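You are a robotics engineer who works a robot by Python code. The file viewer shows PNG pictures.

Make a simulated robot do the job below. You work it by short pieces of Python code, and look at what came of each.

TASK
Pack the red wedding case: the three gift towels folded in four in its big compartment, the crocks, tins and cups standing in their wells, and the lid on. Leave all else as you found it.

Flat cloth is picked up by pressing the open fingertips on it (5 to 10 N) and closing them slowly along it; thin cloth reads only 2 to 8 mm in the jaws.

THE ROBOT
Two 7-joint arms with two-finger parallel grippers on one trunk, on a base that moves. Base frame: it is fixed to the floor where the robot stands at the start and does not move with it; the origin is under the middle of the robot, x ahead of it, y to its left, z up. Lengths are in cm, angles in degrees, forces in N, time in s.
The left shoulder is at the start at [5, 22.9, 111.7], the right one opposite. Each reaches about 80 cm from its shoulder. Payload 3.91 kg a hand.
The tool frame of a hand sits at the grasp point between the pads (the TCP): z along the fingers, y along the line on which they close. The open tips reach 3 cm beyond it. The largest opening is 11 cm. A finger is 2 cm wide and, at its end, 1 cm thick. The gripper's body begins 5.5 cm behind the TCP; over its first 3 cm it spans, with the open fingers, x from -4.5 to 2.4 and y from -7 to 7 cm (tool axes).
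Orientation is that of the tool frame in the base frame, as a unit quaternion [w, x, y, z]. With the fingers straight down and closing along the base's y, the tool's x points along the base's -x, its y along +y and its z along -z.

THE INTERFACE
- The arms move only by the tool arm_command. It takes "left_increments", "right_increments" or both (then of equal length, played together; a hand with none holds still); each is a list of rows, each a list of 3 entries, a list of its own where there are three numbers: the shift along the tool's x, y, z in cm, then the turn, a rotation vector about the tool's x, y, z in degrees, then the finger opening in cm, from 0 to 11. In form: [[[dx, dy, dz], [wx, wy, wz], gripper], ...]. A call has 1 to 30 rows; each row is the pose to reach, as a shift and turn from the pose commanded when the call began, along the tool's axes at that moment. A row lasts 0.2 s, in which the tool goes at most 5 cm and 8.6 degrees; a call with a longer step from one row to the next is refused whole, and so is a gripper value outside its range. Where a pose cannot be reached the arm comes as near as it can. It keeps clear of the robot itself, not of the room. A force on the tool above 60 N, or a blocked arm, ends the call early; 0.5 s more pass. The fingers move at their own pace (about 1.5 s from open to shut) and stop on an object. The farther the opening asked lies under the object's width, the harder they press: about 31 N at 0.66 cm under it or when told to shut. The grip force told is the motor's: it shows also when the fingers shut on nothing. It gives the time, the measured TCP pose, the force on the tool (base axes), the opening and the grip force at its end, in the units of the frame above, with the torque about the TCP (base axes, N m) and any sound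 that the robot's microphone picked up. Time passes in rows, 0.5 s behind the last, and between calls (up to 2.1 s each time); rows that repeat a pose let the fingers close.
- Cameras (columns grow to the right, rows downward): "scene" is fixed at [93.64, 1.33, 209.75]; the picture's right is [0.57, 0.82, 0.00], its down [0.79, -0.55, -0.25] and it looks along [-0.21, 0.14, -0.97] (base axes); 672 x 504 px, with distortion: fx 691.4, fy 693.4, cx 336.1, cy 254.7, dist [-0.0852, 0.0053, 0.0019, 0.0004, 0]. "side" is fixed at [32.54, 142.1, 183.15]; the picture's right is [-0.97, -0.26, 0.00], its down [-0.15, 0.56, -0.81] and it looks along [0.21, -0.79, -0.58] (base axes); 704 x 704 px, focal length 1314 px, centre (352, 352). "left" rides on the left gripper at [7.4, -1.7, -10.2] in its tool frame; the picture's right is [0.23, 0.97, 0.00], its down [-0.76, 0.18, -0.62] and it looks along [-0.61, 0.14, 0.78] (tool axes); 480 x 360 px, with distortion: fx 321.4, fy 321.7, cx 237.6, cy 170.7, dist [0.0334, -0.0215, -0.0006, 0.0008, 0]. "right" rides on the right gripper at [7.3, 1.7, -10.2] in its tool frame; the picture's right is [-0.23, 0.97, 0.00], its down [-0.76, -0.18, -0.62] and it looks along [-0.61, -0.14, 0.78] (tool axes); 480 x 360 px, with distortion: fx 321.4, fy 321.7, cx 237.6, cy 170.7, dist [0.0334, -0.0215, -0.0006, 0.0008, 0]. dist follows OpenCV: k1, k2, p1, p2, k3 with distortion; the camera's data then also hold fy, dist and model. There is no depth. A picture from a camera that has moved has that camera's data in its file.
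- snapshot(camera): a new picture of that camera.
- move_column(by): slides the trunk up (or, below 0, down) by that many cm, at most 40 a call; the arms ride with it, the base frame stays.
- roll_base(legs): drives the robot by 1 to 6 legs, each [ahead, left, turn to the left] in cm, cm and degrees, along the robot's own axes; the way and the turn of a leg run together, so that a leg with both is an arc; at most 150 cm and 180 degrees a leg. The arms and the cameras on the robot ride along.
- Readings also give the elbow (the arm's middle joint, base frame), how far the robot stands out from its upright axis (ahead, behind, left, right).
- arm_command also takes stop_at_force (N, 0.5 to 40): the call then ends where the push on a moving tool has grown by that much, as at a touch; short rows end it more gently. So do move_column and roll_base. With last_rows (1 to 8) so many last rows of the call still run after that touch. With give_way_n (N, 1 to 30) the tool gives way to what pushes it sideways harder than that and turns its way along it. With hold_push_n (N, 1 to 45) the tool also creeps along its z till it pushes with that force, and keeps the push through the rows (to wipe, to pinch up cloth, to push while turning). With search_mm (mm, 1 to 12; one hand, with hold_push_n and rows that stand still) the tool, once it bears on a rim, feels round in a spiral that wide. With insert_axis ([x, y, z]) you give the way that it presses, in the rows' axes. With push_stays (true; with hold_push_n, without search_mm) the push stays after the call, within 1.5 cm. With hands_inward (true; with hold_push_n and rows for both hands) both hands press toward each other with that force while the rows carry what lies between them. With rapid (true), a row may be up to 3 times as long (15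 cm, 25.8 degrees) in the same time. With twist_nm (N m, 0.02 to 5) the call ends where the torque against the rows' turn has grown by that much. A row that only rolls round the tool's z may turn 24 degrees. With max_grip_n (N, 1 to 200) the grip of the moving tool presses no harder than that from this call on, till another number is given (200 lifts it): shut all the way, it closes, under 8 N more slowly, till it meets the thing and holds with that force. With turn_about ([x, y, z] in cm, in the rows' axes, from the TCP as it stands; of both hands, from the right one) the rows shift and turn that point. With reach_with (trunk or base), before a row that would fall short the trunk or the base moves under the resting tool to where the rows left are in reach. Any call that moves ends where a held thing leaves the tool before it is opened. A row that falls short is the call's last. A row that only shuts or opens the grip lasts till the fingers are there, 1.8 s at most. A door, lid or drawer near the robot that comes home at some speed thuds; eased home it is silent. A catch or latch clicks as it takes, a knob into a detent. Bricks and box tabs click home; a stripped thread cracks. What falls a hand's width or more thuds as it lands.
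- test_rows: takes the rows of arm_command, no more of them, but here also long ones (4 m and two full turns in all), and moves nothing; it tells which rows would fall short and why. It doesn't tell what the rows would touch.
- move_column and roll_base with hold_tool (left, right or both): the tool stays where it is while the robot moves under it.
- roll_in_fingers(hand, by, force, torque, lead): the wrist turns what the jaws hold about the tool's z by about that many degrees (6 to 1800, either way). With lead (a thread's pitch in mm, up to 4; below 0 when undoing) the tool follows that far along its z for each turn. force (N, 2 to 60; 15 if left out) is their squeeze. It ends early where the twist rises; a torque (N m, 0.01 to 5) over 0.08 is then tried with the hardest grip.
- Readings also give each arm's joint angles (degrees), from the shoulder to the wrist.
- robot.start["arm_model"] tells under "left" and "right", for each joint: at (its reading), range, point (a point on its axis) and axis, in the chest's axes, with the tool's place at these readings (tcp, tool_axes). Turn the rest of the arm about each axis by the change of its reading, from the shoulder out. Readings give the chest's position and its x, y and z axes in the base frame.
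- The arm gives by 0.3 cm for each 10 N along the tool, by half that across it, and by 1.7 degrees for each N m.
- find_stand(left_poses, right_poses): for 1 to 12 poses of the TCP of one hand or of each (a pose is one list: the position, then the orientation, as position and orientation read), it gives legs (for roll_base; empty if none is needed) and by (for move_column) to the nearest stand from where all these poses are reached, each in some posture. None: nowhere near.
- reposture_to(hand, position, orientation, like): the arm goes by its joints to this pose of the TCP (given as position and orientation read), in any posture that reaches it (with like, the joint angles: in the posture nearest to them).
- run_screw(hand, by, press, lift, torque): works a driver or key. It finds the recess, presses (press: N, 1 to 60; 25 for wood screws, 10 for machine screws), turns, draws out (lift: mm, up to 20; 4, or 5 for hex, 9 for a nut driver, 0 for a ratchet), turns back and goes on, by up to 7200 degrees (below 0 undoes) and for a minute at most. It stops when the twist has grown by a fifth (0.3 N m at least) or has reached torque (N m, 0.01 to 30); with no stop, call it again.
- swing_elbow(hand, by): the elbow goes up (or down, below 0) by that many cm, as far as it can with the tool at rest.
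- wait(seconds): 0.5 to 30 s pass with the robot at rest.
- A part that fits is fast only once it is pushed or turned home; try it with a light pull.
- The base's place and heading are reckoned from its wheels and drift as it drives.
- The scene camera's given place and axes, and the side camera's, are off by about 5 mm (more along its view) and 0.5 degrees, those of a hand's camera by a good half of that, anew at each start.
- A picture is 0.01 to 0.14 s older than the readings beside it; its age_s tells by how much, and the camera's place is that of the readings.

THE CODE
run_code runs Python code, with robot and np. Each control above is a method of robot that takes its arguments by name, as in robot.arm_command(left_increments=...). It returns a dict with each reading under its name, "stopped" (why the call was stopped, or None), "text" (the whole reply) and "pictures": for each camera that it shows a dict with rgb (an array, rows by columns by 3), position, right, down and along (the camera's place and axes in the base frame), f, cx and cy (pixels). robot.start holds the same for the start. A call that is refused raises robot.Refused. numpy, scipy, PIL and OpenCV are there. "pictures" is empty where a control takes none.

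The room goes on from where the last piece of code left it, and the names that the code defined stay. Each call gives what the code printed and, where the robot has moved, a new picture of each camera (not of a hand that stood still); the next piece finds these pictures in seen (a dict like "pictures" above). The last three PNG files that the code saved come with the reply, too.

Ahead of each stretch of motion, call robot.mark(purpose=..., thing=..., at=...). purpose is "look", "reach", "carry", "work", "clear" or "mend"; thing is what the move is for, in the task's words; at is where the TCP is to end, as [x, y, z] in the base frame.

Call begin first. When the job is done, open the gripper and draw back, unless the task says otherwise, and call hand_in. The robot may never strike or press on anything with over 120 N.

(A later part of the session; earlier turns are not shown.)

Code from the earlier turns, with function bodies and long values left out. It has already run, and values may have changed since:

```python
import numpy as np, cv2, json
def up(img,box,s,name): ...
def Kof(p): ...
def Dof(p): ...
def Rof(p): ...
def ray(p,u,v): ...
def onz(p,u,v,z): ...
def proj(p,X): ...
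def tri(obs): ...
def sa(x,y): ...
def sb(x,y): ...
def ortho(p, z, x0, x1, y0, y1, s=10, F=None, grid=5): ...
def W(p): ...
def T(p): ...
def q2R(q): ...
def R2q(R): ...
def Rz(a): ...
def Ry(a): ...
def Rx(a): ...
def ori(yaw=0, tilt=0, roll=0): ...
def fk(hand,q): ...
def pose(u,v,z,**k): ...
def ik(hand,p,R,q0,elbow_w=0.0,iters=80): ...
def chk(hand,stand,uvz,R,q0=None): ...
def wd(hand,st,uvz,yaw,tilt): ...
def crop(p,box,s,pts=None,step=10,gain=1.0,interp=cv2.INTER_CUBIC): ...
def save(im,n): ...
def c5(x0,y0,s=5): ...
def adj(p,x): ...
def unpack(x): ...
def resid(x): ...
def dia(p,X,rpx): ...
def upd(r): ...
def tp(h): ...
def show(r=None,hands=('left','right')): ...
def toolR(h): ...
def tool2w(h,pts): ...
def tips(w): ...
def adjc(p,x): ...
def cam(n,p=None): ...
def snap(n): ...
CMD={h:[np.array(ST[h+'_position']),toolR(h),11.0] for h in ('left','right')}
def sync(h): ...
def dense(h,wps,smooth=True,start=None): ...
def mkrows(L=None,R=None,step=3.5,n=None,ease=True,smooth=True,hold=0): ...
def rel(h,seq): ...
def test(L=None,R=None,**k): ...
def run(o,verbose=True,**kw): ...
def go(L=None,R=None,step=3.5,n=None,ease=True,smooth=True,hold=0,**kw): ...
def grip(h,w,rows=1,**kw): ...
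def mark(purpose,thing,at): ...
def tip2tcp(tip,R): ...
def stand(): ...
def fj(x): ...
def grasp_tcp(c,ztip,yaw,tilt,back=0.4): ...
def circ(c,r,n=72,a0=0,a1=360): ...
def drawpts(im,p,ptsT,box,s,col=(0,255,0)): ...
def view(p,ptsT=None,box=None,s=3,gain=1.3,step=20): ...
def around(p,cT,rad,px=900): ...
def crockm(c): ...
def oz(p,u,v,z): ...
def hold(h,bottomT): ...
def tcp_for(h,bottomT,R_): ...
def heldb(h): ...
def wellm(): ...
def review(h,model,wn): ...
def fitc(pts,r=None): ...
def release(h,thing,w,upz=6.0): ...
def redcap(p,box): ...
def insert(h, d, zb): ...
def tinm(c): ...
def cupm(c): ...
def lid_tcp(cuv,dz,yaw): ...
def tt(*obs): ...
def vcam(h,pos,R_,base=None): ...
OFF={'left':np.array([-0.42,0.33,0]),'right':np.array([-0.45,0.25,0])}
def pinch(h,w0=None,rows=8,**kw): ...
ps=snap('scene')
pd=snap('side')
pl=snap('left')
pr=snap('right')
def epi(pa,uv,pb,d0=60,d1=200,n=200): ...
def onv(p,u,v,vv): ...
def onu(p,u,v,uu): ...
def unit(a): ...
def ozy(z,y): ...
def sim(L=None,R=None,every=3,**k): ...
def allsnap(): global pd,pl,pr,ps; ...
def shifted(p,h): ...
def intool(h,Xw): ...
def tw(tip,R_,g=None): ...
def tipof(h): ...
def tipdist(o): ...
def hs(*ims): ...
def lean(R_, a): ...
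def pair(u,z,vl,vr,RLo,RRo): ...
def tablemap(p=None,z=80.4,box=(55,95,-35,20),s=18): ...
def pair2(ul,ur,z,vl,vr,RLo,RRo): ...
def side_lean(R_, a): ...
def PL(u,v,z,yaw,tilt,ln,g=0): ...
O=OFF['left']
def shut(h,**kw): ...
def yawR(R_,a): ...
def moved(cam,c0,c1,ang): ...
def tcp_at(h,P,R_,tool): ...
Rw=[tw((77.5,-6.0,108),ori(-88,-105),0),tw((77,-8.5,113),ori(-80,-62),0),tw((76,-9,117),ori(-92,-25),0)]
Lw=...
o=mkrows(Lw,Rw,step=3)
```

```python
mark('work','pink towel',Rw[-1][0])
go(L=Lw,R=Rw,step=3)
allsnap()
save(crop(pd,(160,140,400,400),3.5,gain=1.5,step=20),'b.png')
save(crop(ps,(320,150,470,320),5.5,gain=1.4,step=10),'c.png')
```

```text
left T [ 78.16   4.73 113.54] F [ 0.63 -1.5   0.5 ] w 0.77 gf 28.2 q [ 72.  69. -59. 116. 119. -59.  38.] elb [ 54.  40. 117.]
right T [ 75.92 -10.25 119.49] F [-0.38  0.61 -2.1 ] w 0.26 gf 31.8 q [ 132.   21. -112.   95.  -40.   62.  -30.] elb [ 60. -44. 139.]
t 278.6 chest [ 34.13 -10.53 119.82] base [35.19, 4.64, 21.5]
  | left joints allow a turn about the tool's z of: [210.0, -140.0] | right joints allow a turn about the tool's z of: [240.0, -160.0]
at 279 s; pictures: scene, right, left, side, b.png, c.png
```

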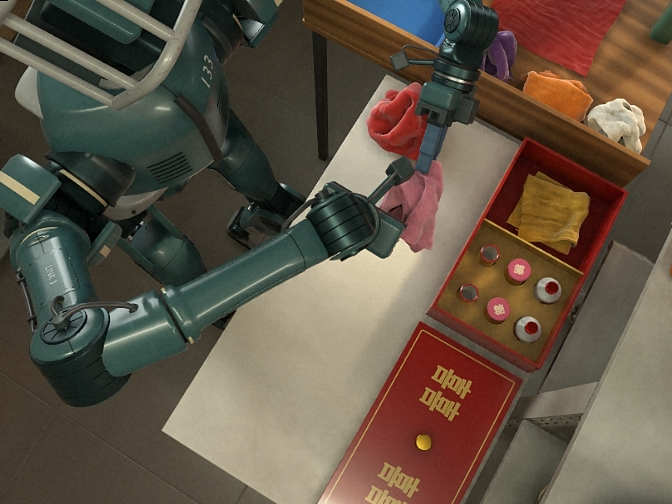

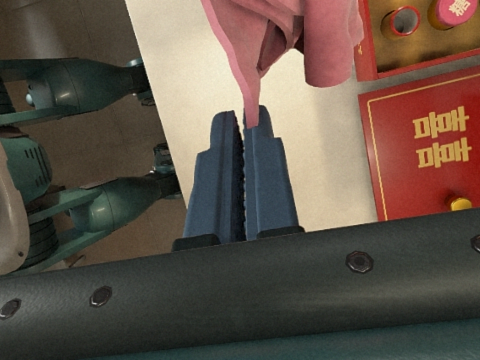

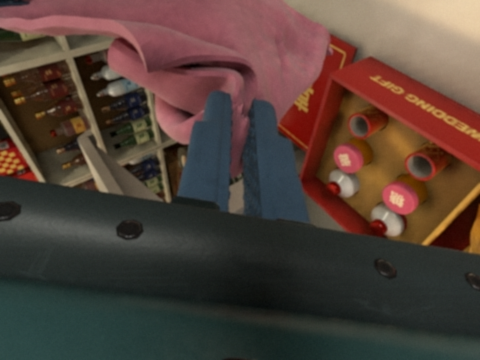

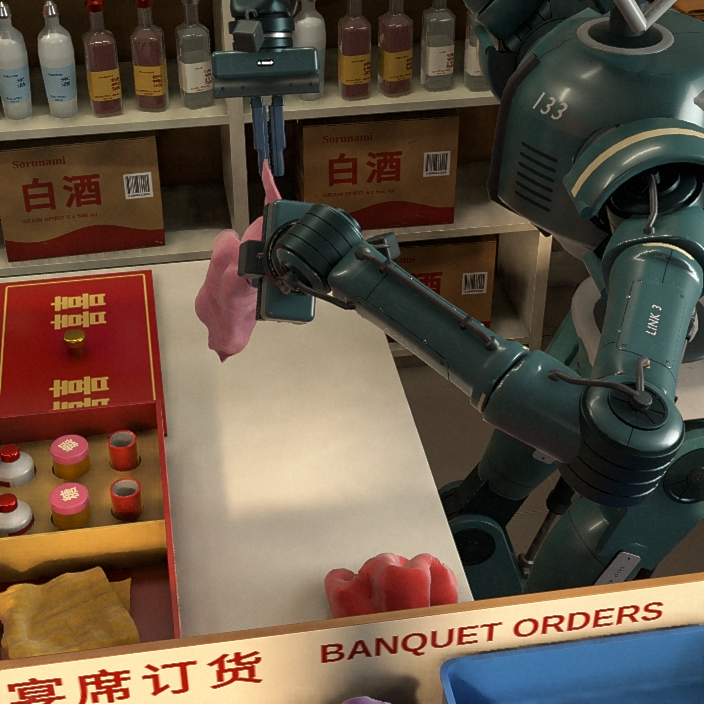

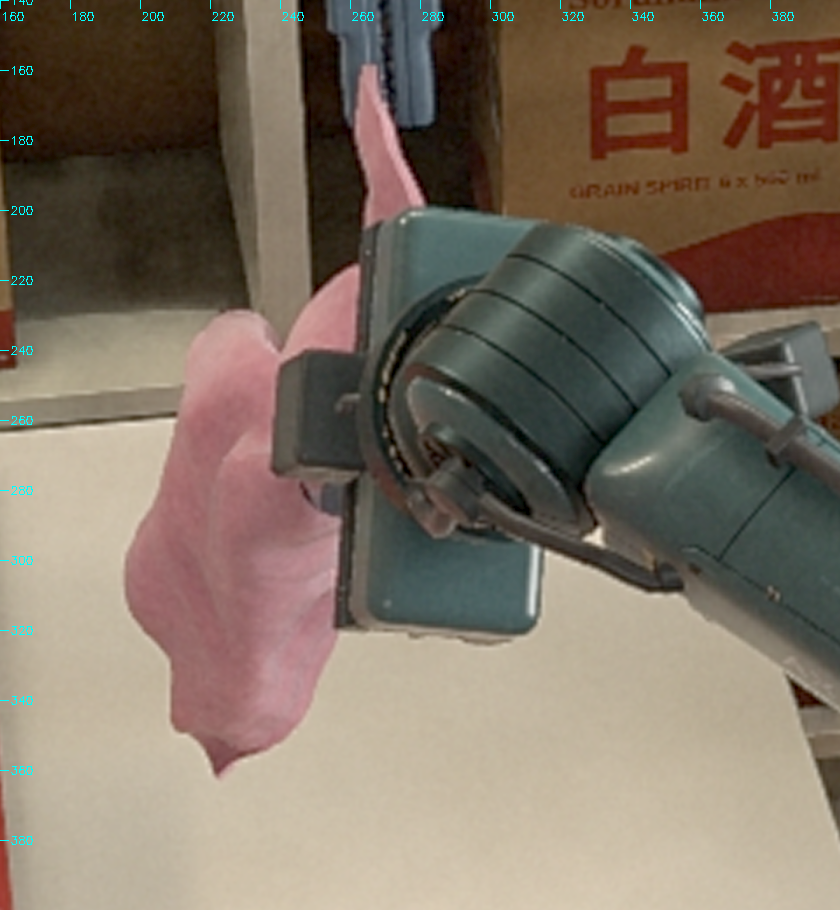

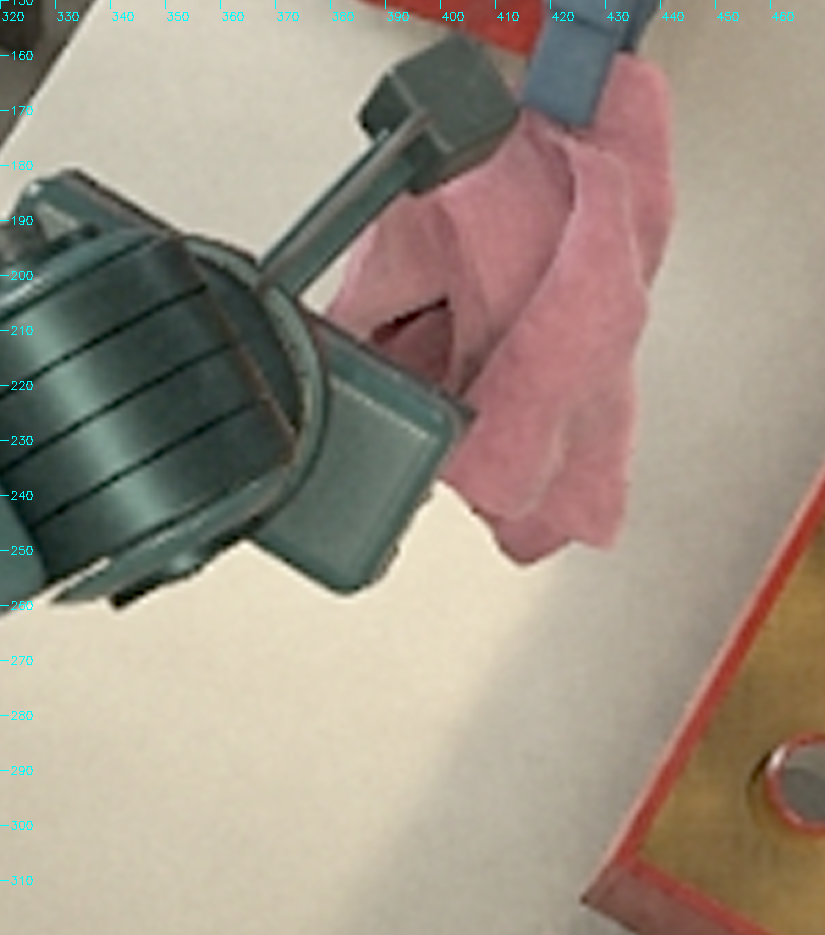

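```python
Lw=[tw((78.5,5.5,111),side_lean(ori(-25,12),56),3.6),tw((77.5,6.5,104),ori(-75,66,-12),3.6),tw((76,4,97.5),ori(-90,72),3.6)]
Rw=[tw((76,-11,117.5),ori(-92,-22),0),tw((76,-13,118),ori(-92,-17),0),tw((76,-14,118),ori(-92,-15),0)]
sim(L=Lw,every=4);r=test(L=Lw,R=Rw)
if 'every row' in r['text']:
    mark('clear','pink towel',Lw[-1][0])
    grip('left',3.6,verbose=False)
    go(L=Lw,R=Rw,step=3,hold=2)
    allsnap()
    save(crop(pd,(160,80,400,440),2.8,gain=1.5,step=20),'b.png')
    save(crop(ps,(300,180,450,350),5.5,gain=1.4,step=10),'c.png')
    save(crop(pl,(60,0,420,260),3,gain=1.6,step=20),'a.png')
```

```text
l 3 [ 78.   8. 112.] q [ 29.  59. -11. 116. 110. -70.  14.] el [ 51.  38. 107.] wr [ 74.  24. 121.] 0.0 0.0
l 7 [ 77.   9. 109.] q [ 13.  60.  -1. 123. 103. -61. -13.] el [ 47.  39. 105.] wr [ 70.  24. 117.] 0.0 0.0
l 11 [ 76.   9. 104.] q [  0.  53.   4. 123. 101. -58. -46.] el [ 44.  37. 101.] wr [ 69.  25. 112.] 0.0 0.0
l 15 [76.  7. 98.] q [ 11.  43.  -8. 103. 113. -78. -70.] el [48. 33. 98.] wr [ 76.  25. 104.] 0.0 0.0
test 16 rows: every row is in reach
left T [76.02  6.82 98.17] F [ 1.18 -0.54  0.4 ] w 3.59 gf 0.1 q [ 41.  68. -59. 103. 146. -54. -91.] elb [ 51.  40. 111.]
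right T [ 75.98 -14.68 120.71] F [ 0.05 -0.13 -1.1 ] w 0.26 gf 31.2 q [ 135.   22. -113.   93.  -41.   73.  -31.] elb [ 59. -44. 140.]
t 284.3 chest [ 34.1  -10.53 119.88] base [35.18, 4.64, 21.5]
  | left joints allow a turn about the tool's z of: [100.0, -270.0] | right joints allow a turn about the tool's z of: [230.0, -150.0]
at 285 s; pictures: scene, right, left, side, b.png, c.png, a.png
```

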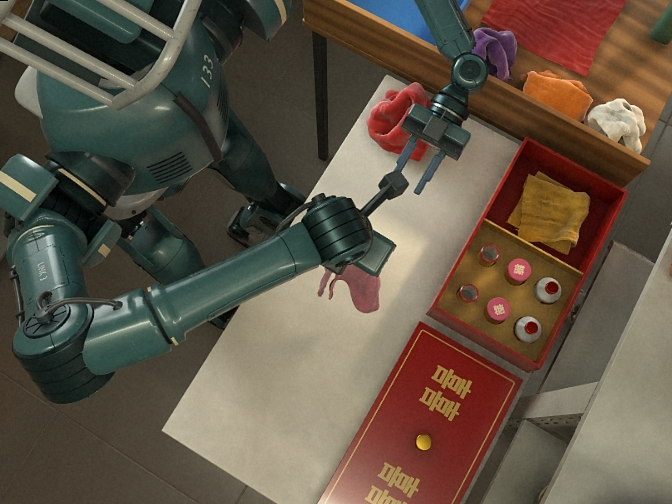

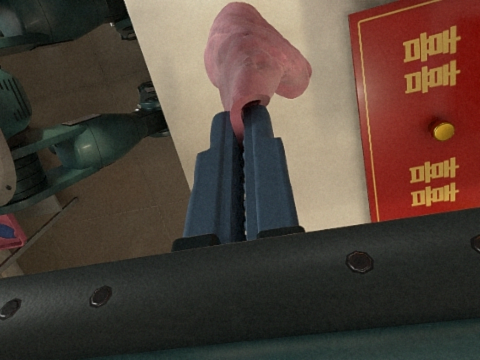

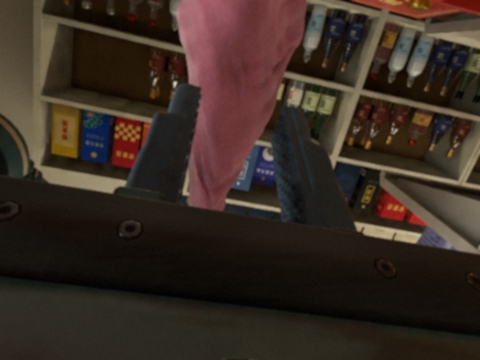

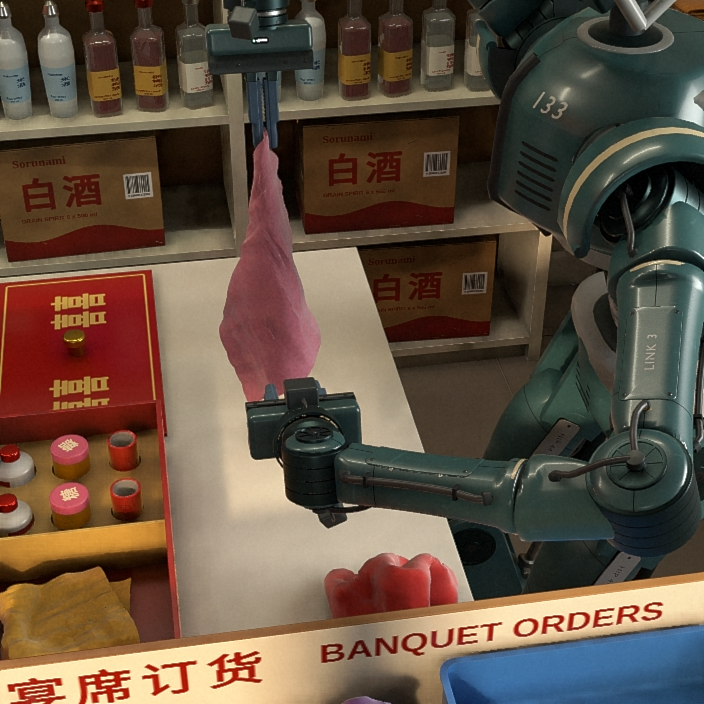

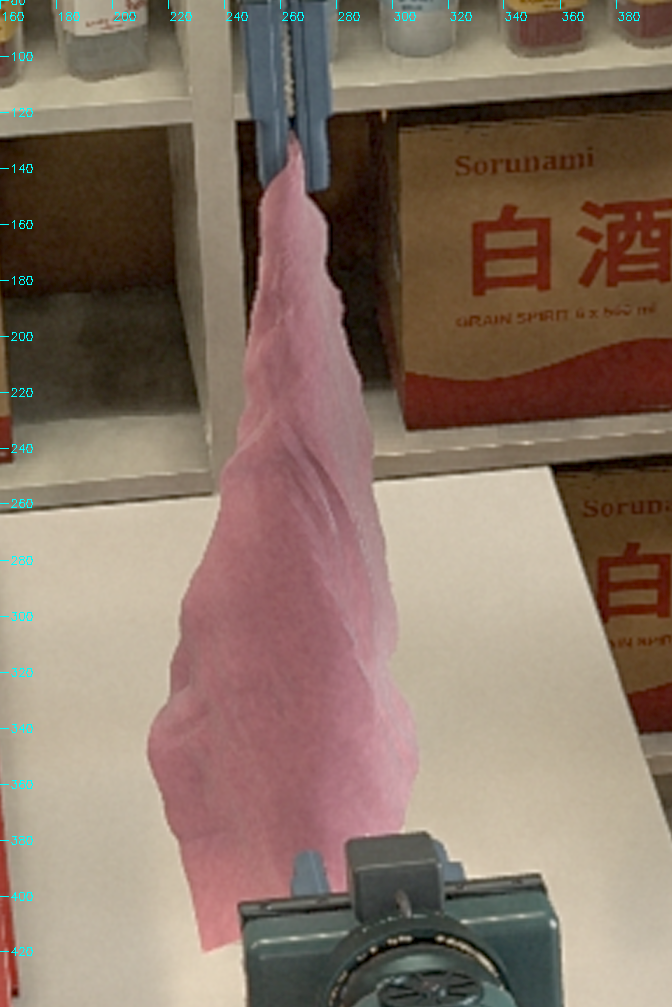

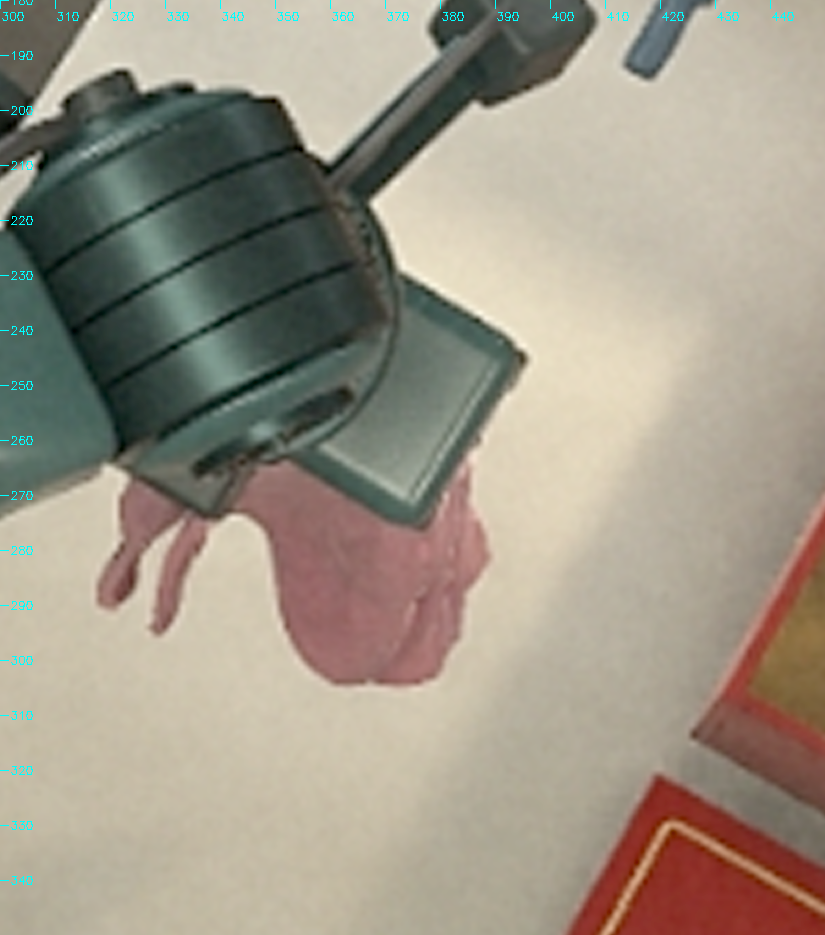

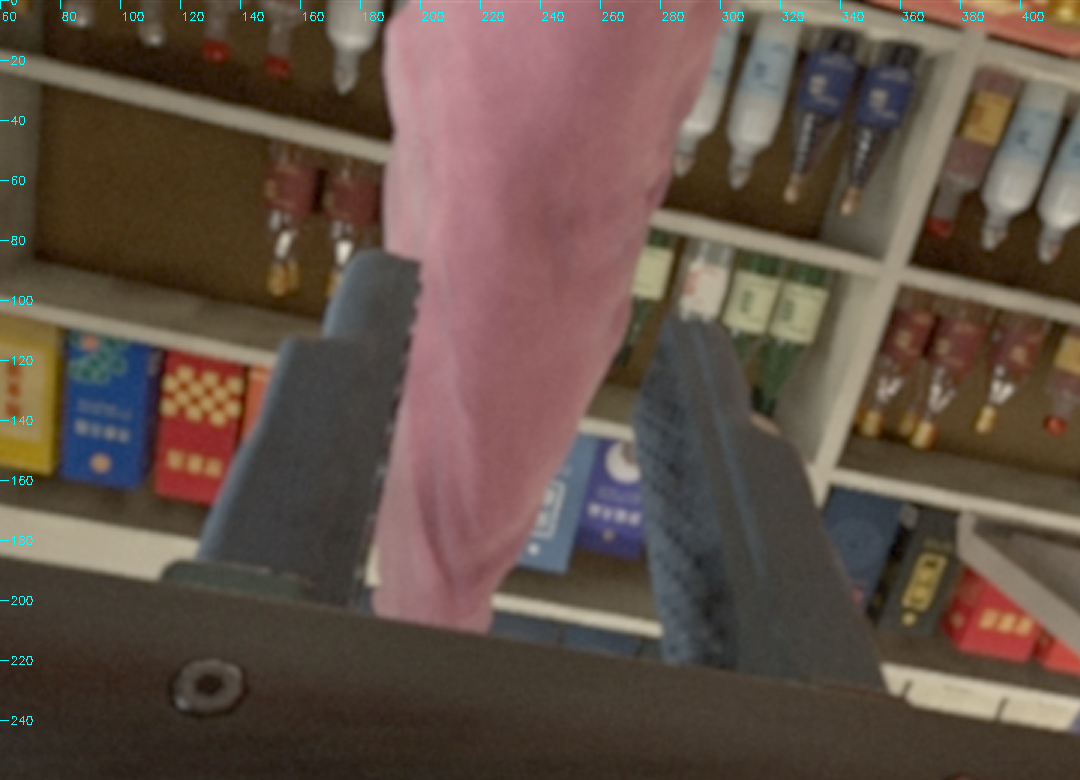

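```python
print(oz(ps,319,288,97),oz(ps,329,294,97),tipof('right')-OFF['right'])
Rw=[tw((77.2,-14,118.3),side_lean(ori(-170,0),-15),0),tw((78.5,-14,118.5),side_lean(ori(-252,0),-15),0)]
Lw=[tw((77.5,4,98),ori(-72,72),3.6)]
sim(R=Rw,every=6);r=test(L=Lw,R=Rw)
if 'every row' in r['text']:
    mark('work','pink towel',Rw[-1][0])
    go(L=Lw,R=Rw,step=3.2,hold=3)
    allsnap()
    save(crop(pd,(120,80,360,440),2.8,gain=1.5,step=20),'b.png')
    save(crop(ps,(320,180,470,350),5.5,gain=1.4,step=10),'c.png')
    save(crop(pl,(60,0,420,260),3,gain=1.6,step=20),'a.png')
```

```text
[ 72.25 -19.1   97.  ] [ 74.19 -19.12  97.  ] [ 76.43 -14.16 117.81]
r 5 [ 77. -15. 121.] q [ 125.   24. -100.   92.  -52.   81.   13.] el [ 62. -46. 136.] wr [ 76. -20. 139.] 0.0 0.0
r 11 [ 77. -15. 121.] q [ 125.   23. -100.   90.  -52.   81.   54.] el [ 62. -45. 136.] wr [ 77. -20. 140.] 0.0 0.0
r 17 [ 78. -15. 121.] q [ 125.   23. -101.   88.  -51.   81.   95.] el [ 62. -45. 136.] wr [ 78. -20. 140.] 0.0 0.0
r 23 [ 78. -15. 121.] q [ 128.   21. -106.   86.  -47.   79.  129.] el [ 61. -44. 138.] wr [ 79. -20. 140.] 0.0 0.0
test 24 rows: every row is in reach
left T [76.71  6.75 98.7 ] F [ 1.09 -0.5  -0.1 ] w 3.59 gf 0.1 q [ 35.  75. -58. 114. 148. -31. -87.] elb [ 48.  41. 113.]
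right T [ 78.48 -14.73 121.18] F [ 0.13  0.05 -1.1 ] w 0.26 gf 30.9 q [ 142.   14. -127.   86.  -27.   70.  116.] elb [ 57. -41. 143.]
t 293.8 chest [ 34.11 -10.53 119.83] base [35.18, 4.64, 21.5]
  | left joints allow a turn about the tool's z of: [110.0, -270.0] | right joints allow a turn about the tool's z of: [70.0, -310.0]
at 294 s; pictures: scene, right, left, side, b.png, c.png, a.png
```

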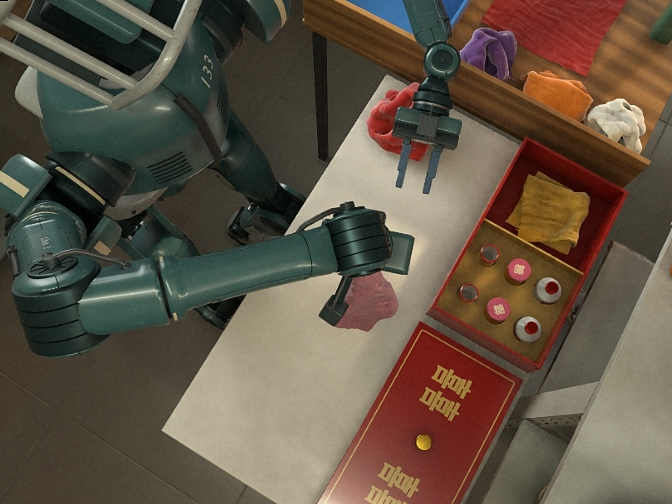

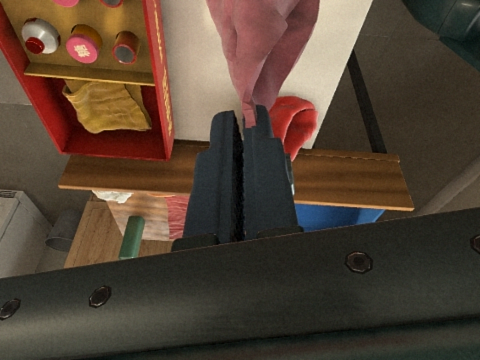

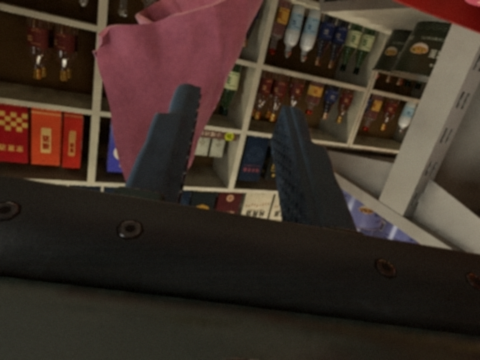

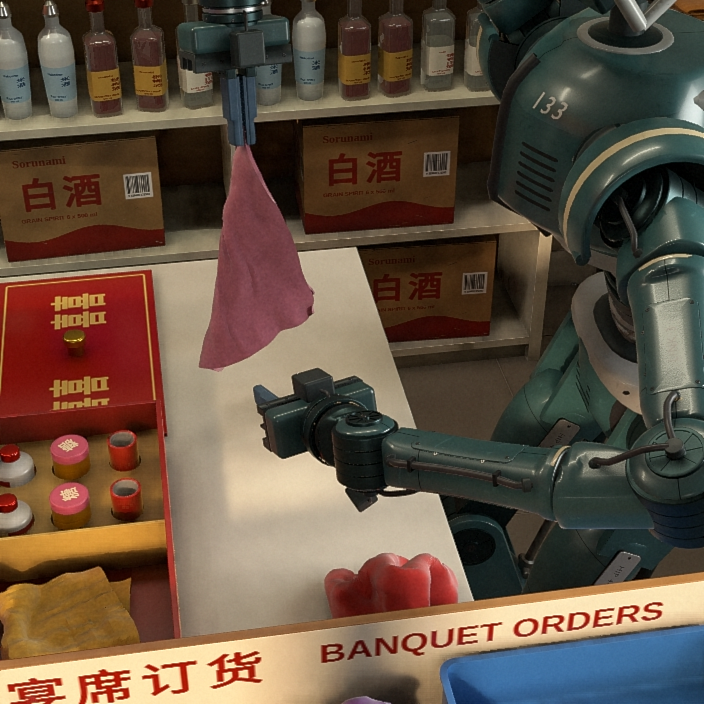

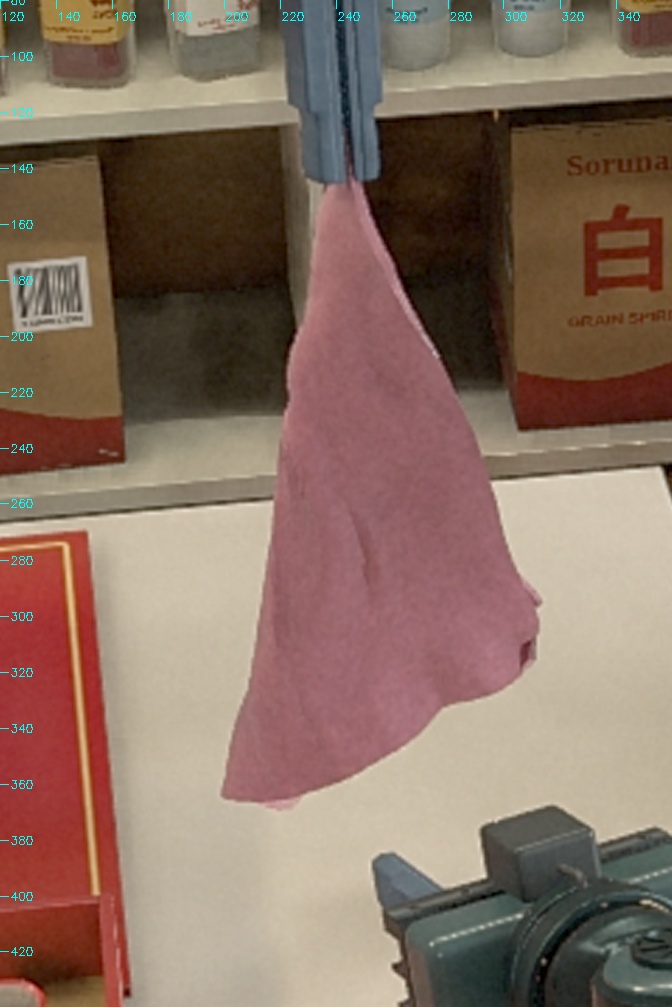

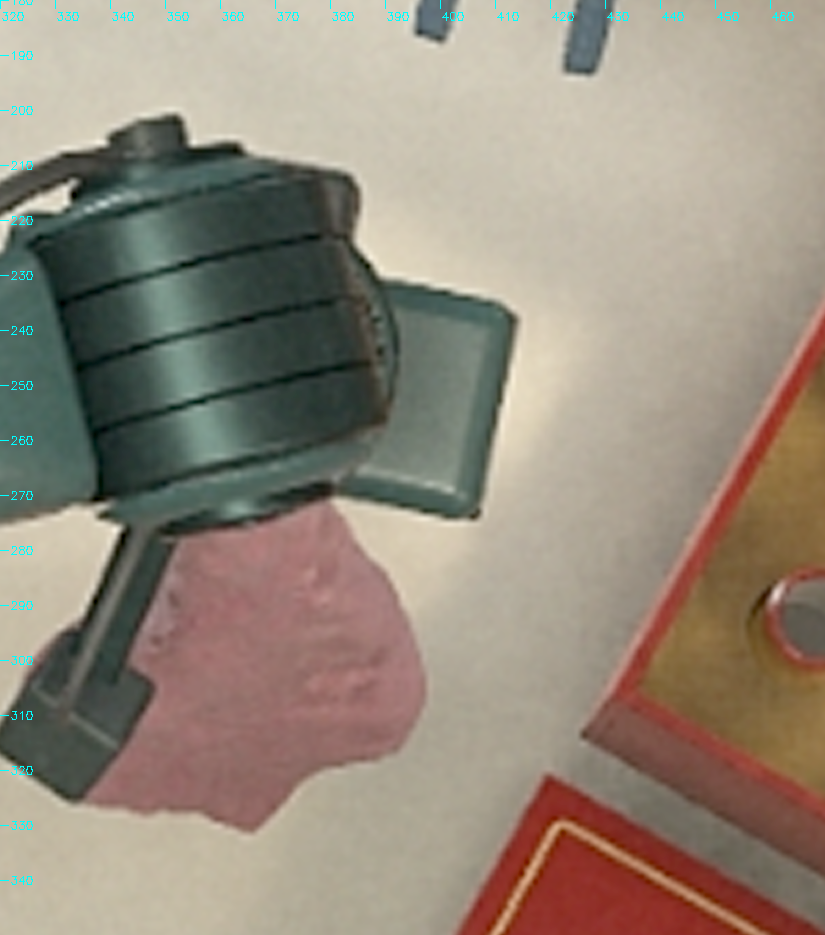

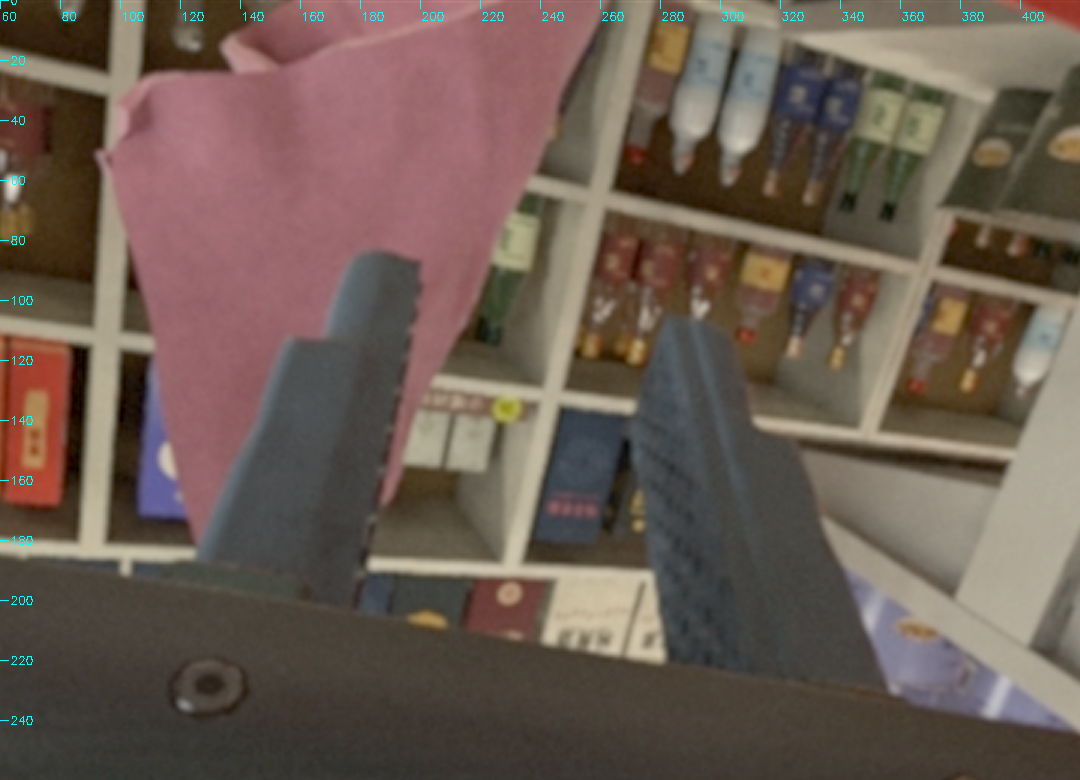

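```python
allsnap()
save(crop(pd,(160,120,360,400),4,gain=1.6,step=20),'b.png')
save(hs(crop(ps,(300,200,430,350),6,gain=1.5,step=10),crop(pr,(170,0,350,150),6,gain=1.6,step=20)),'c.png')
save(crop(pl,(60,0,300,220),4.5,gain=1.8,step=20),'a.png')
```

```text
at 295 s; pictures: b.png, c.png, a.png
```

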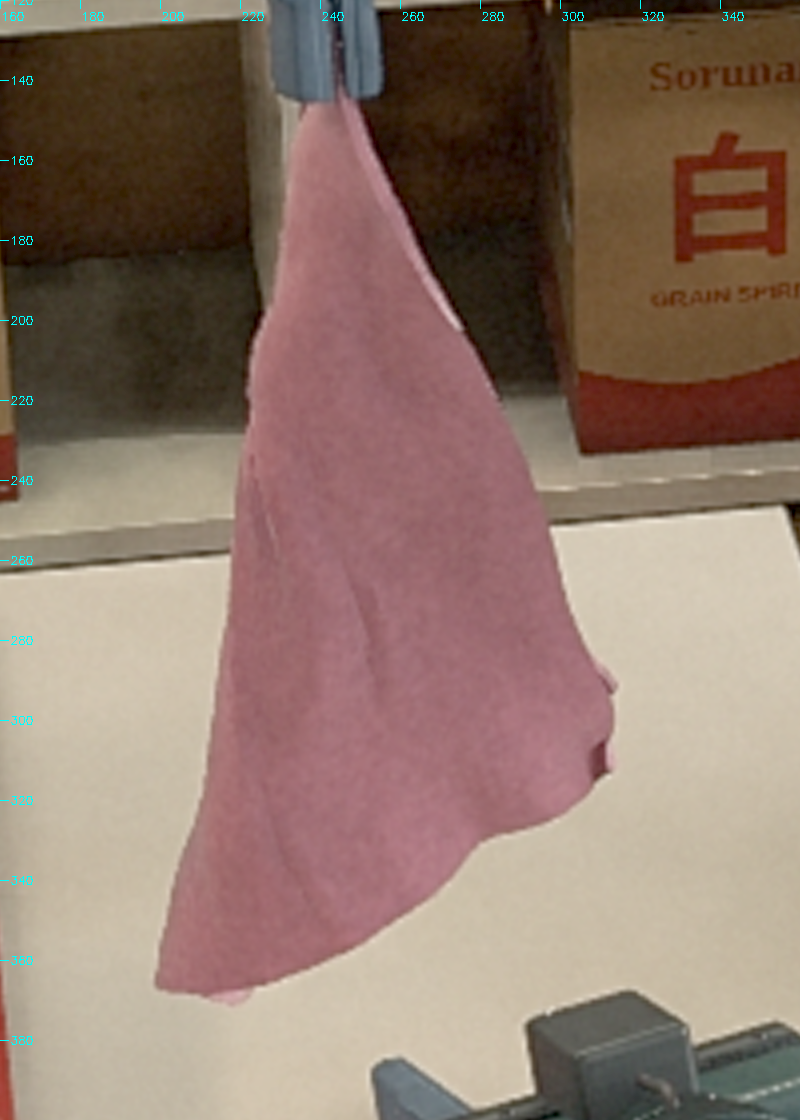

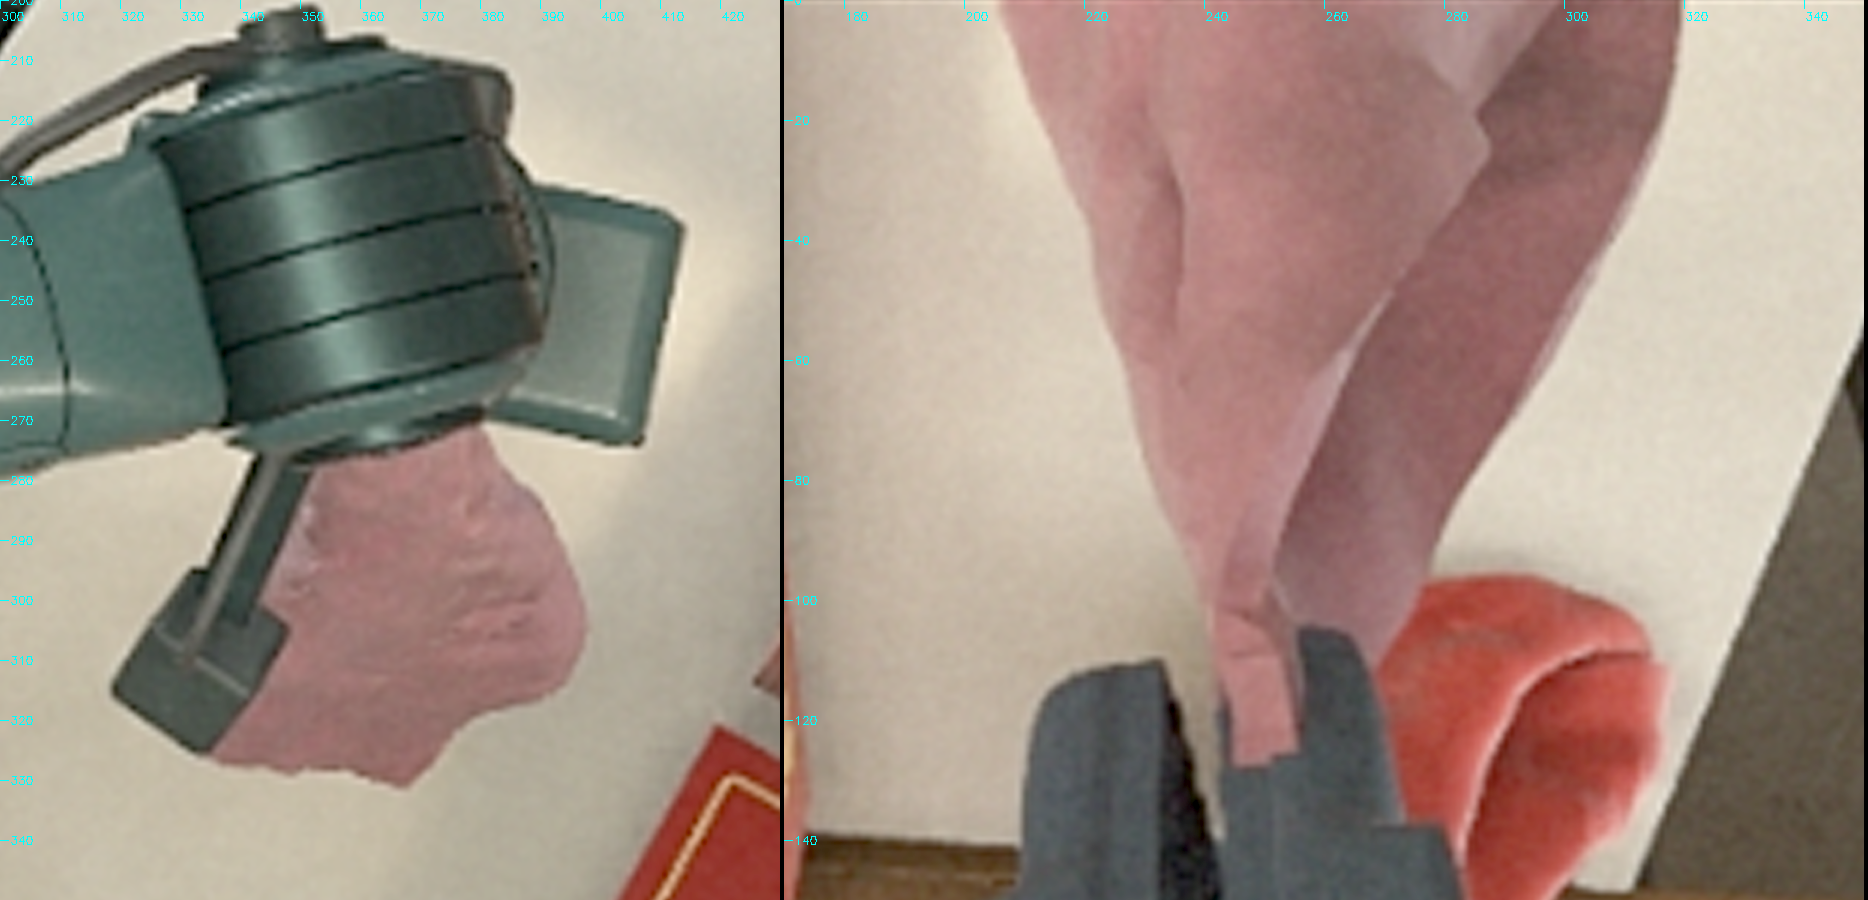

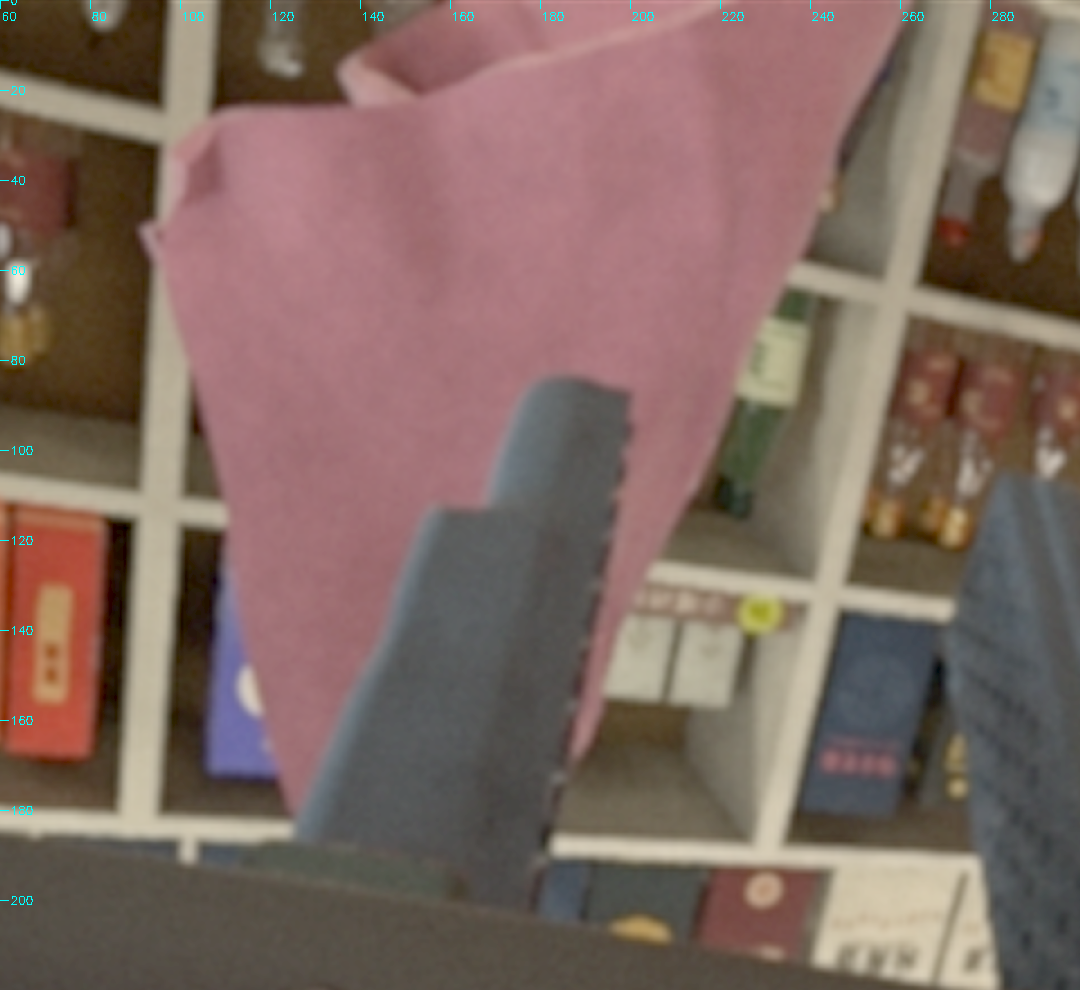

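```python
ql=shifted(pl,'left');qr=shifted(pr,'right')
print('near corner',tt((pd,312,309),(ql,99,37)))
print('far corner',tt((pd,314,291),(ql,91,50)))
print('lower edge kink',tt((pd,279,331),(ql,152,21)))
print(tipof('right')-OFF['right'],tipof('left')-O)
im=crop(pd,(160,120,360,400),4,gain=1.6,step=20)
for uv in [(104,90),(112,130),(200,5),(175,14)]:
    drawpts(im,pd,epi(ql,uv,pd,10,45,120),(160,120,360,400),4)
save(im,'a.png')
```

```text
near corner (array([ 71.66, -13.21,  96.54]), [0.42, 0.42])
far corner (array([ 71.11, -15.15,  97.81]), [0.42, 0.42])
lower edge kink (array([ 75.63, -12.32,  94.42]), [0.28, 0.28])
[ 78.93 -14.21 118.28] [78.    3.7  97.77]
at 295 s; pictures: a.png
```

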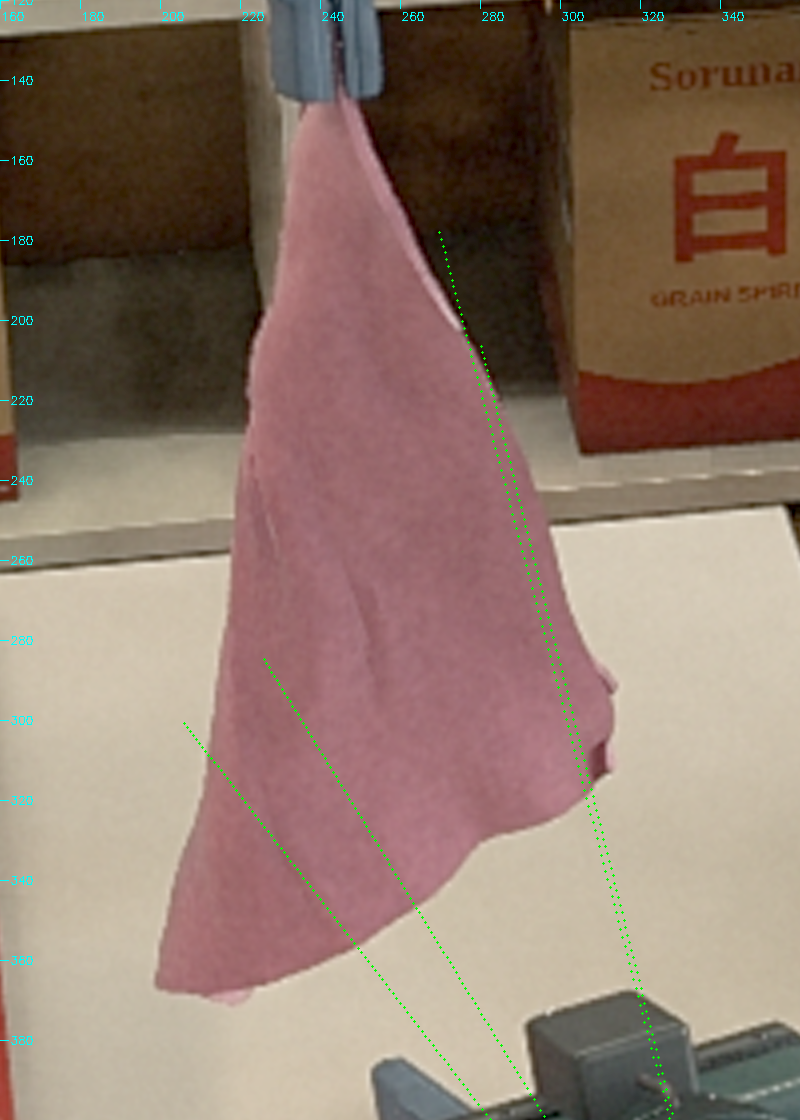

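```python
tr0=tipof('right');RR1=yawR(CMD['right'][1],-56)
Rw=[tw(tr0+[4.5,0,0.3],RR1,0)]
cp=tr0-OFF['right']+[4.5,0,0.3]+Rz(-56)@(np.array([71.66,-13.21,96.54])-(tr0-OFF['right']));print(cp)
Rl=ori(-47,78)
Lw=[tw(cp+O-7*T(Rl[:,2]),Rl,3.0)]
sim(L=Lw,R=Rw,every=30);r=test(L=Lw,R=Rw)
if 'every row' in r['text']:
    mark('reach','pink towel',cp)
    go(L=Lw,R=Rw,n=12,hold=2)
    allsnap()
    save(crop(pd,(120,120,340,420),3.3,gain=1.5,step=20),'b.png')
    save(crop(ps,(330,180,480,350),5.5,gain=1.4,step=10),'c.png')
    save(crop(pl,(100,0,400,230),3.8,gain=1.6,step=20),'a.png')
```

```text
[80.2  -7.63 96.84]
l 8 [73. -0. 99.] q [-14.  37. -12. 136.  50. -31. -16.] el [37. 31. 95.] wr [ 60.  13. 103.] 0.0 0.1
r 8 [ 82. -14. 121.] q [ 150.    3. -140.   83.  -22.   60.  164.] el [ 55. -35. 146.] wr [ 79. -17. 140.] 0.2 1.8
test 9 rows: every row is in reach
left T [73.16 -0.12 98.65] F [ 1.66  0.01 -0.5 ] w 2.97 gf 0.1 q [ 39.  71. -79. 136. 142.  23. -84.] elb [ 50.  40. 111.]
right T [ 82.34 -14.34 121.3 ] F [-0.55  0.25 -1.  ] w 0.26 gf 30.9 q [ 149.    4. -139.   84.  -25.   60.  168.] elb [ 55. -35. 146.]
t 297.5 chest [ 34.13 -10.54 119.83] base [35.18, 4.64, 21.5]
  | left joints allow a turn about the tool's z of: [120.0, -280.0] | right joints allow a turn about the tool's z of: [10.0, -360.0]
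at 298 s; pictures: scene, right, left, side, b.png, c.png, a.png
```

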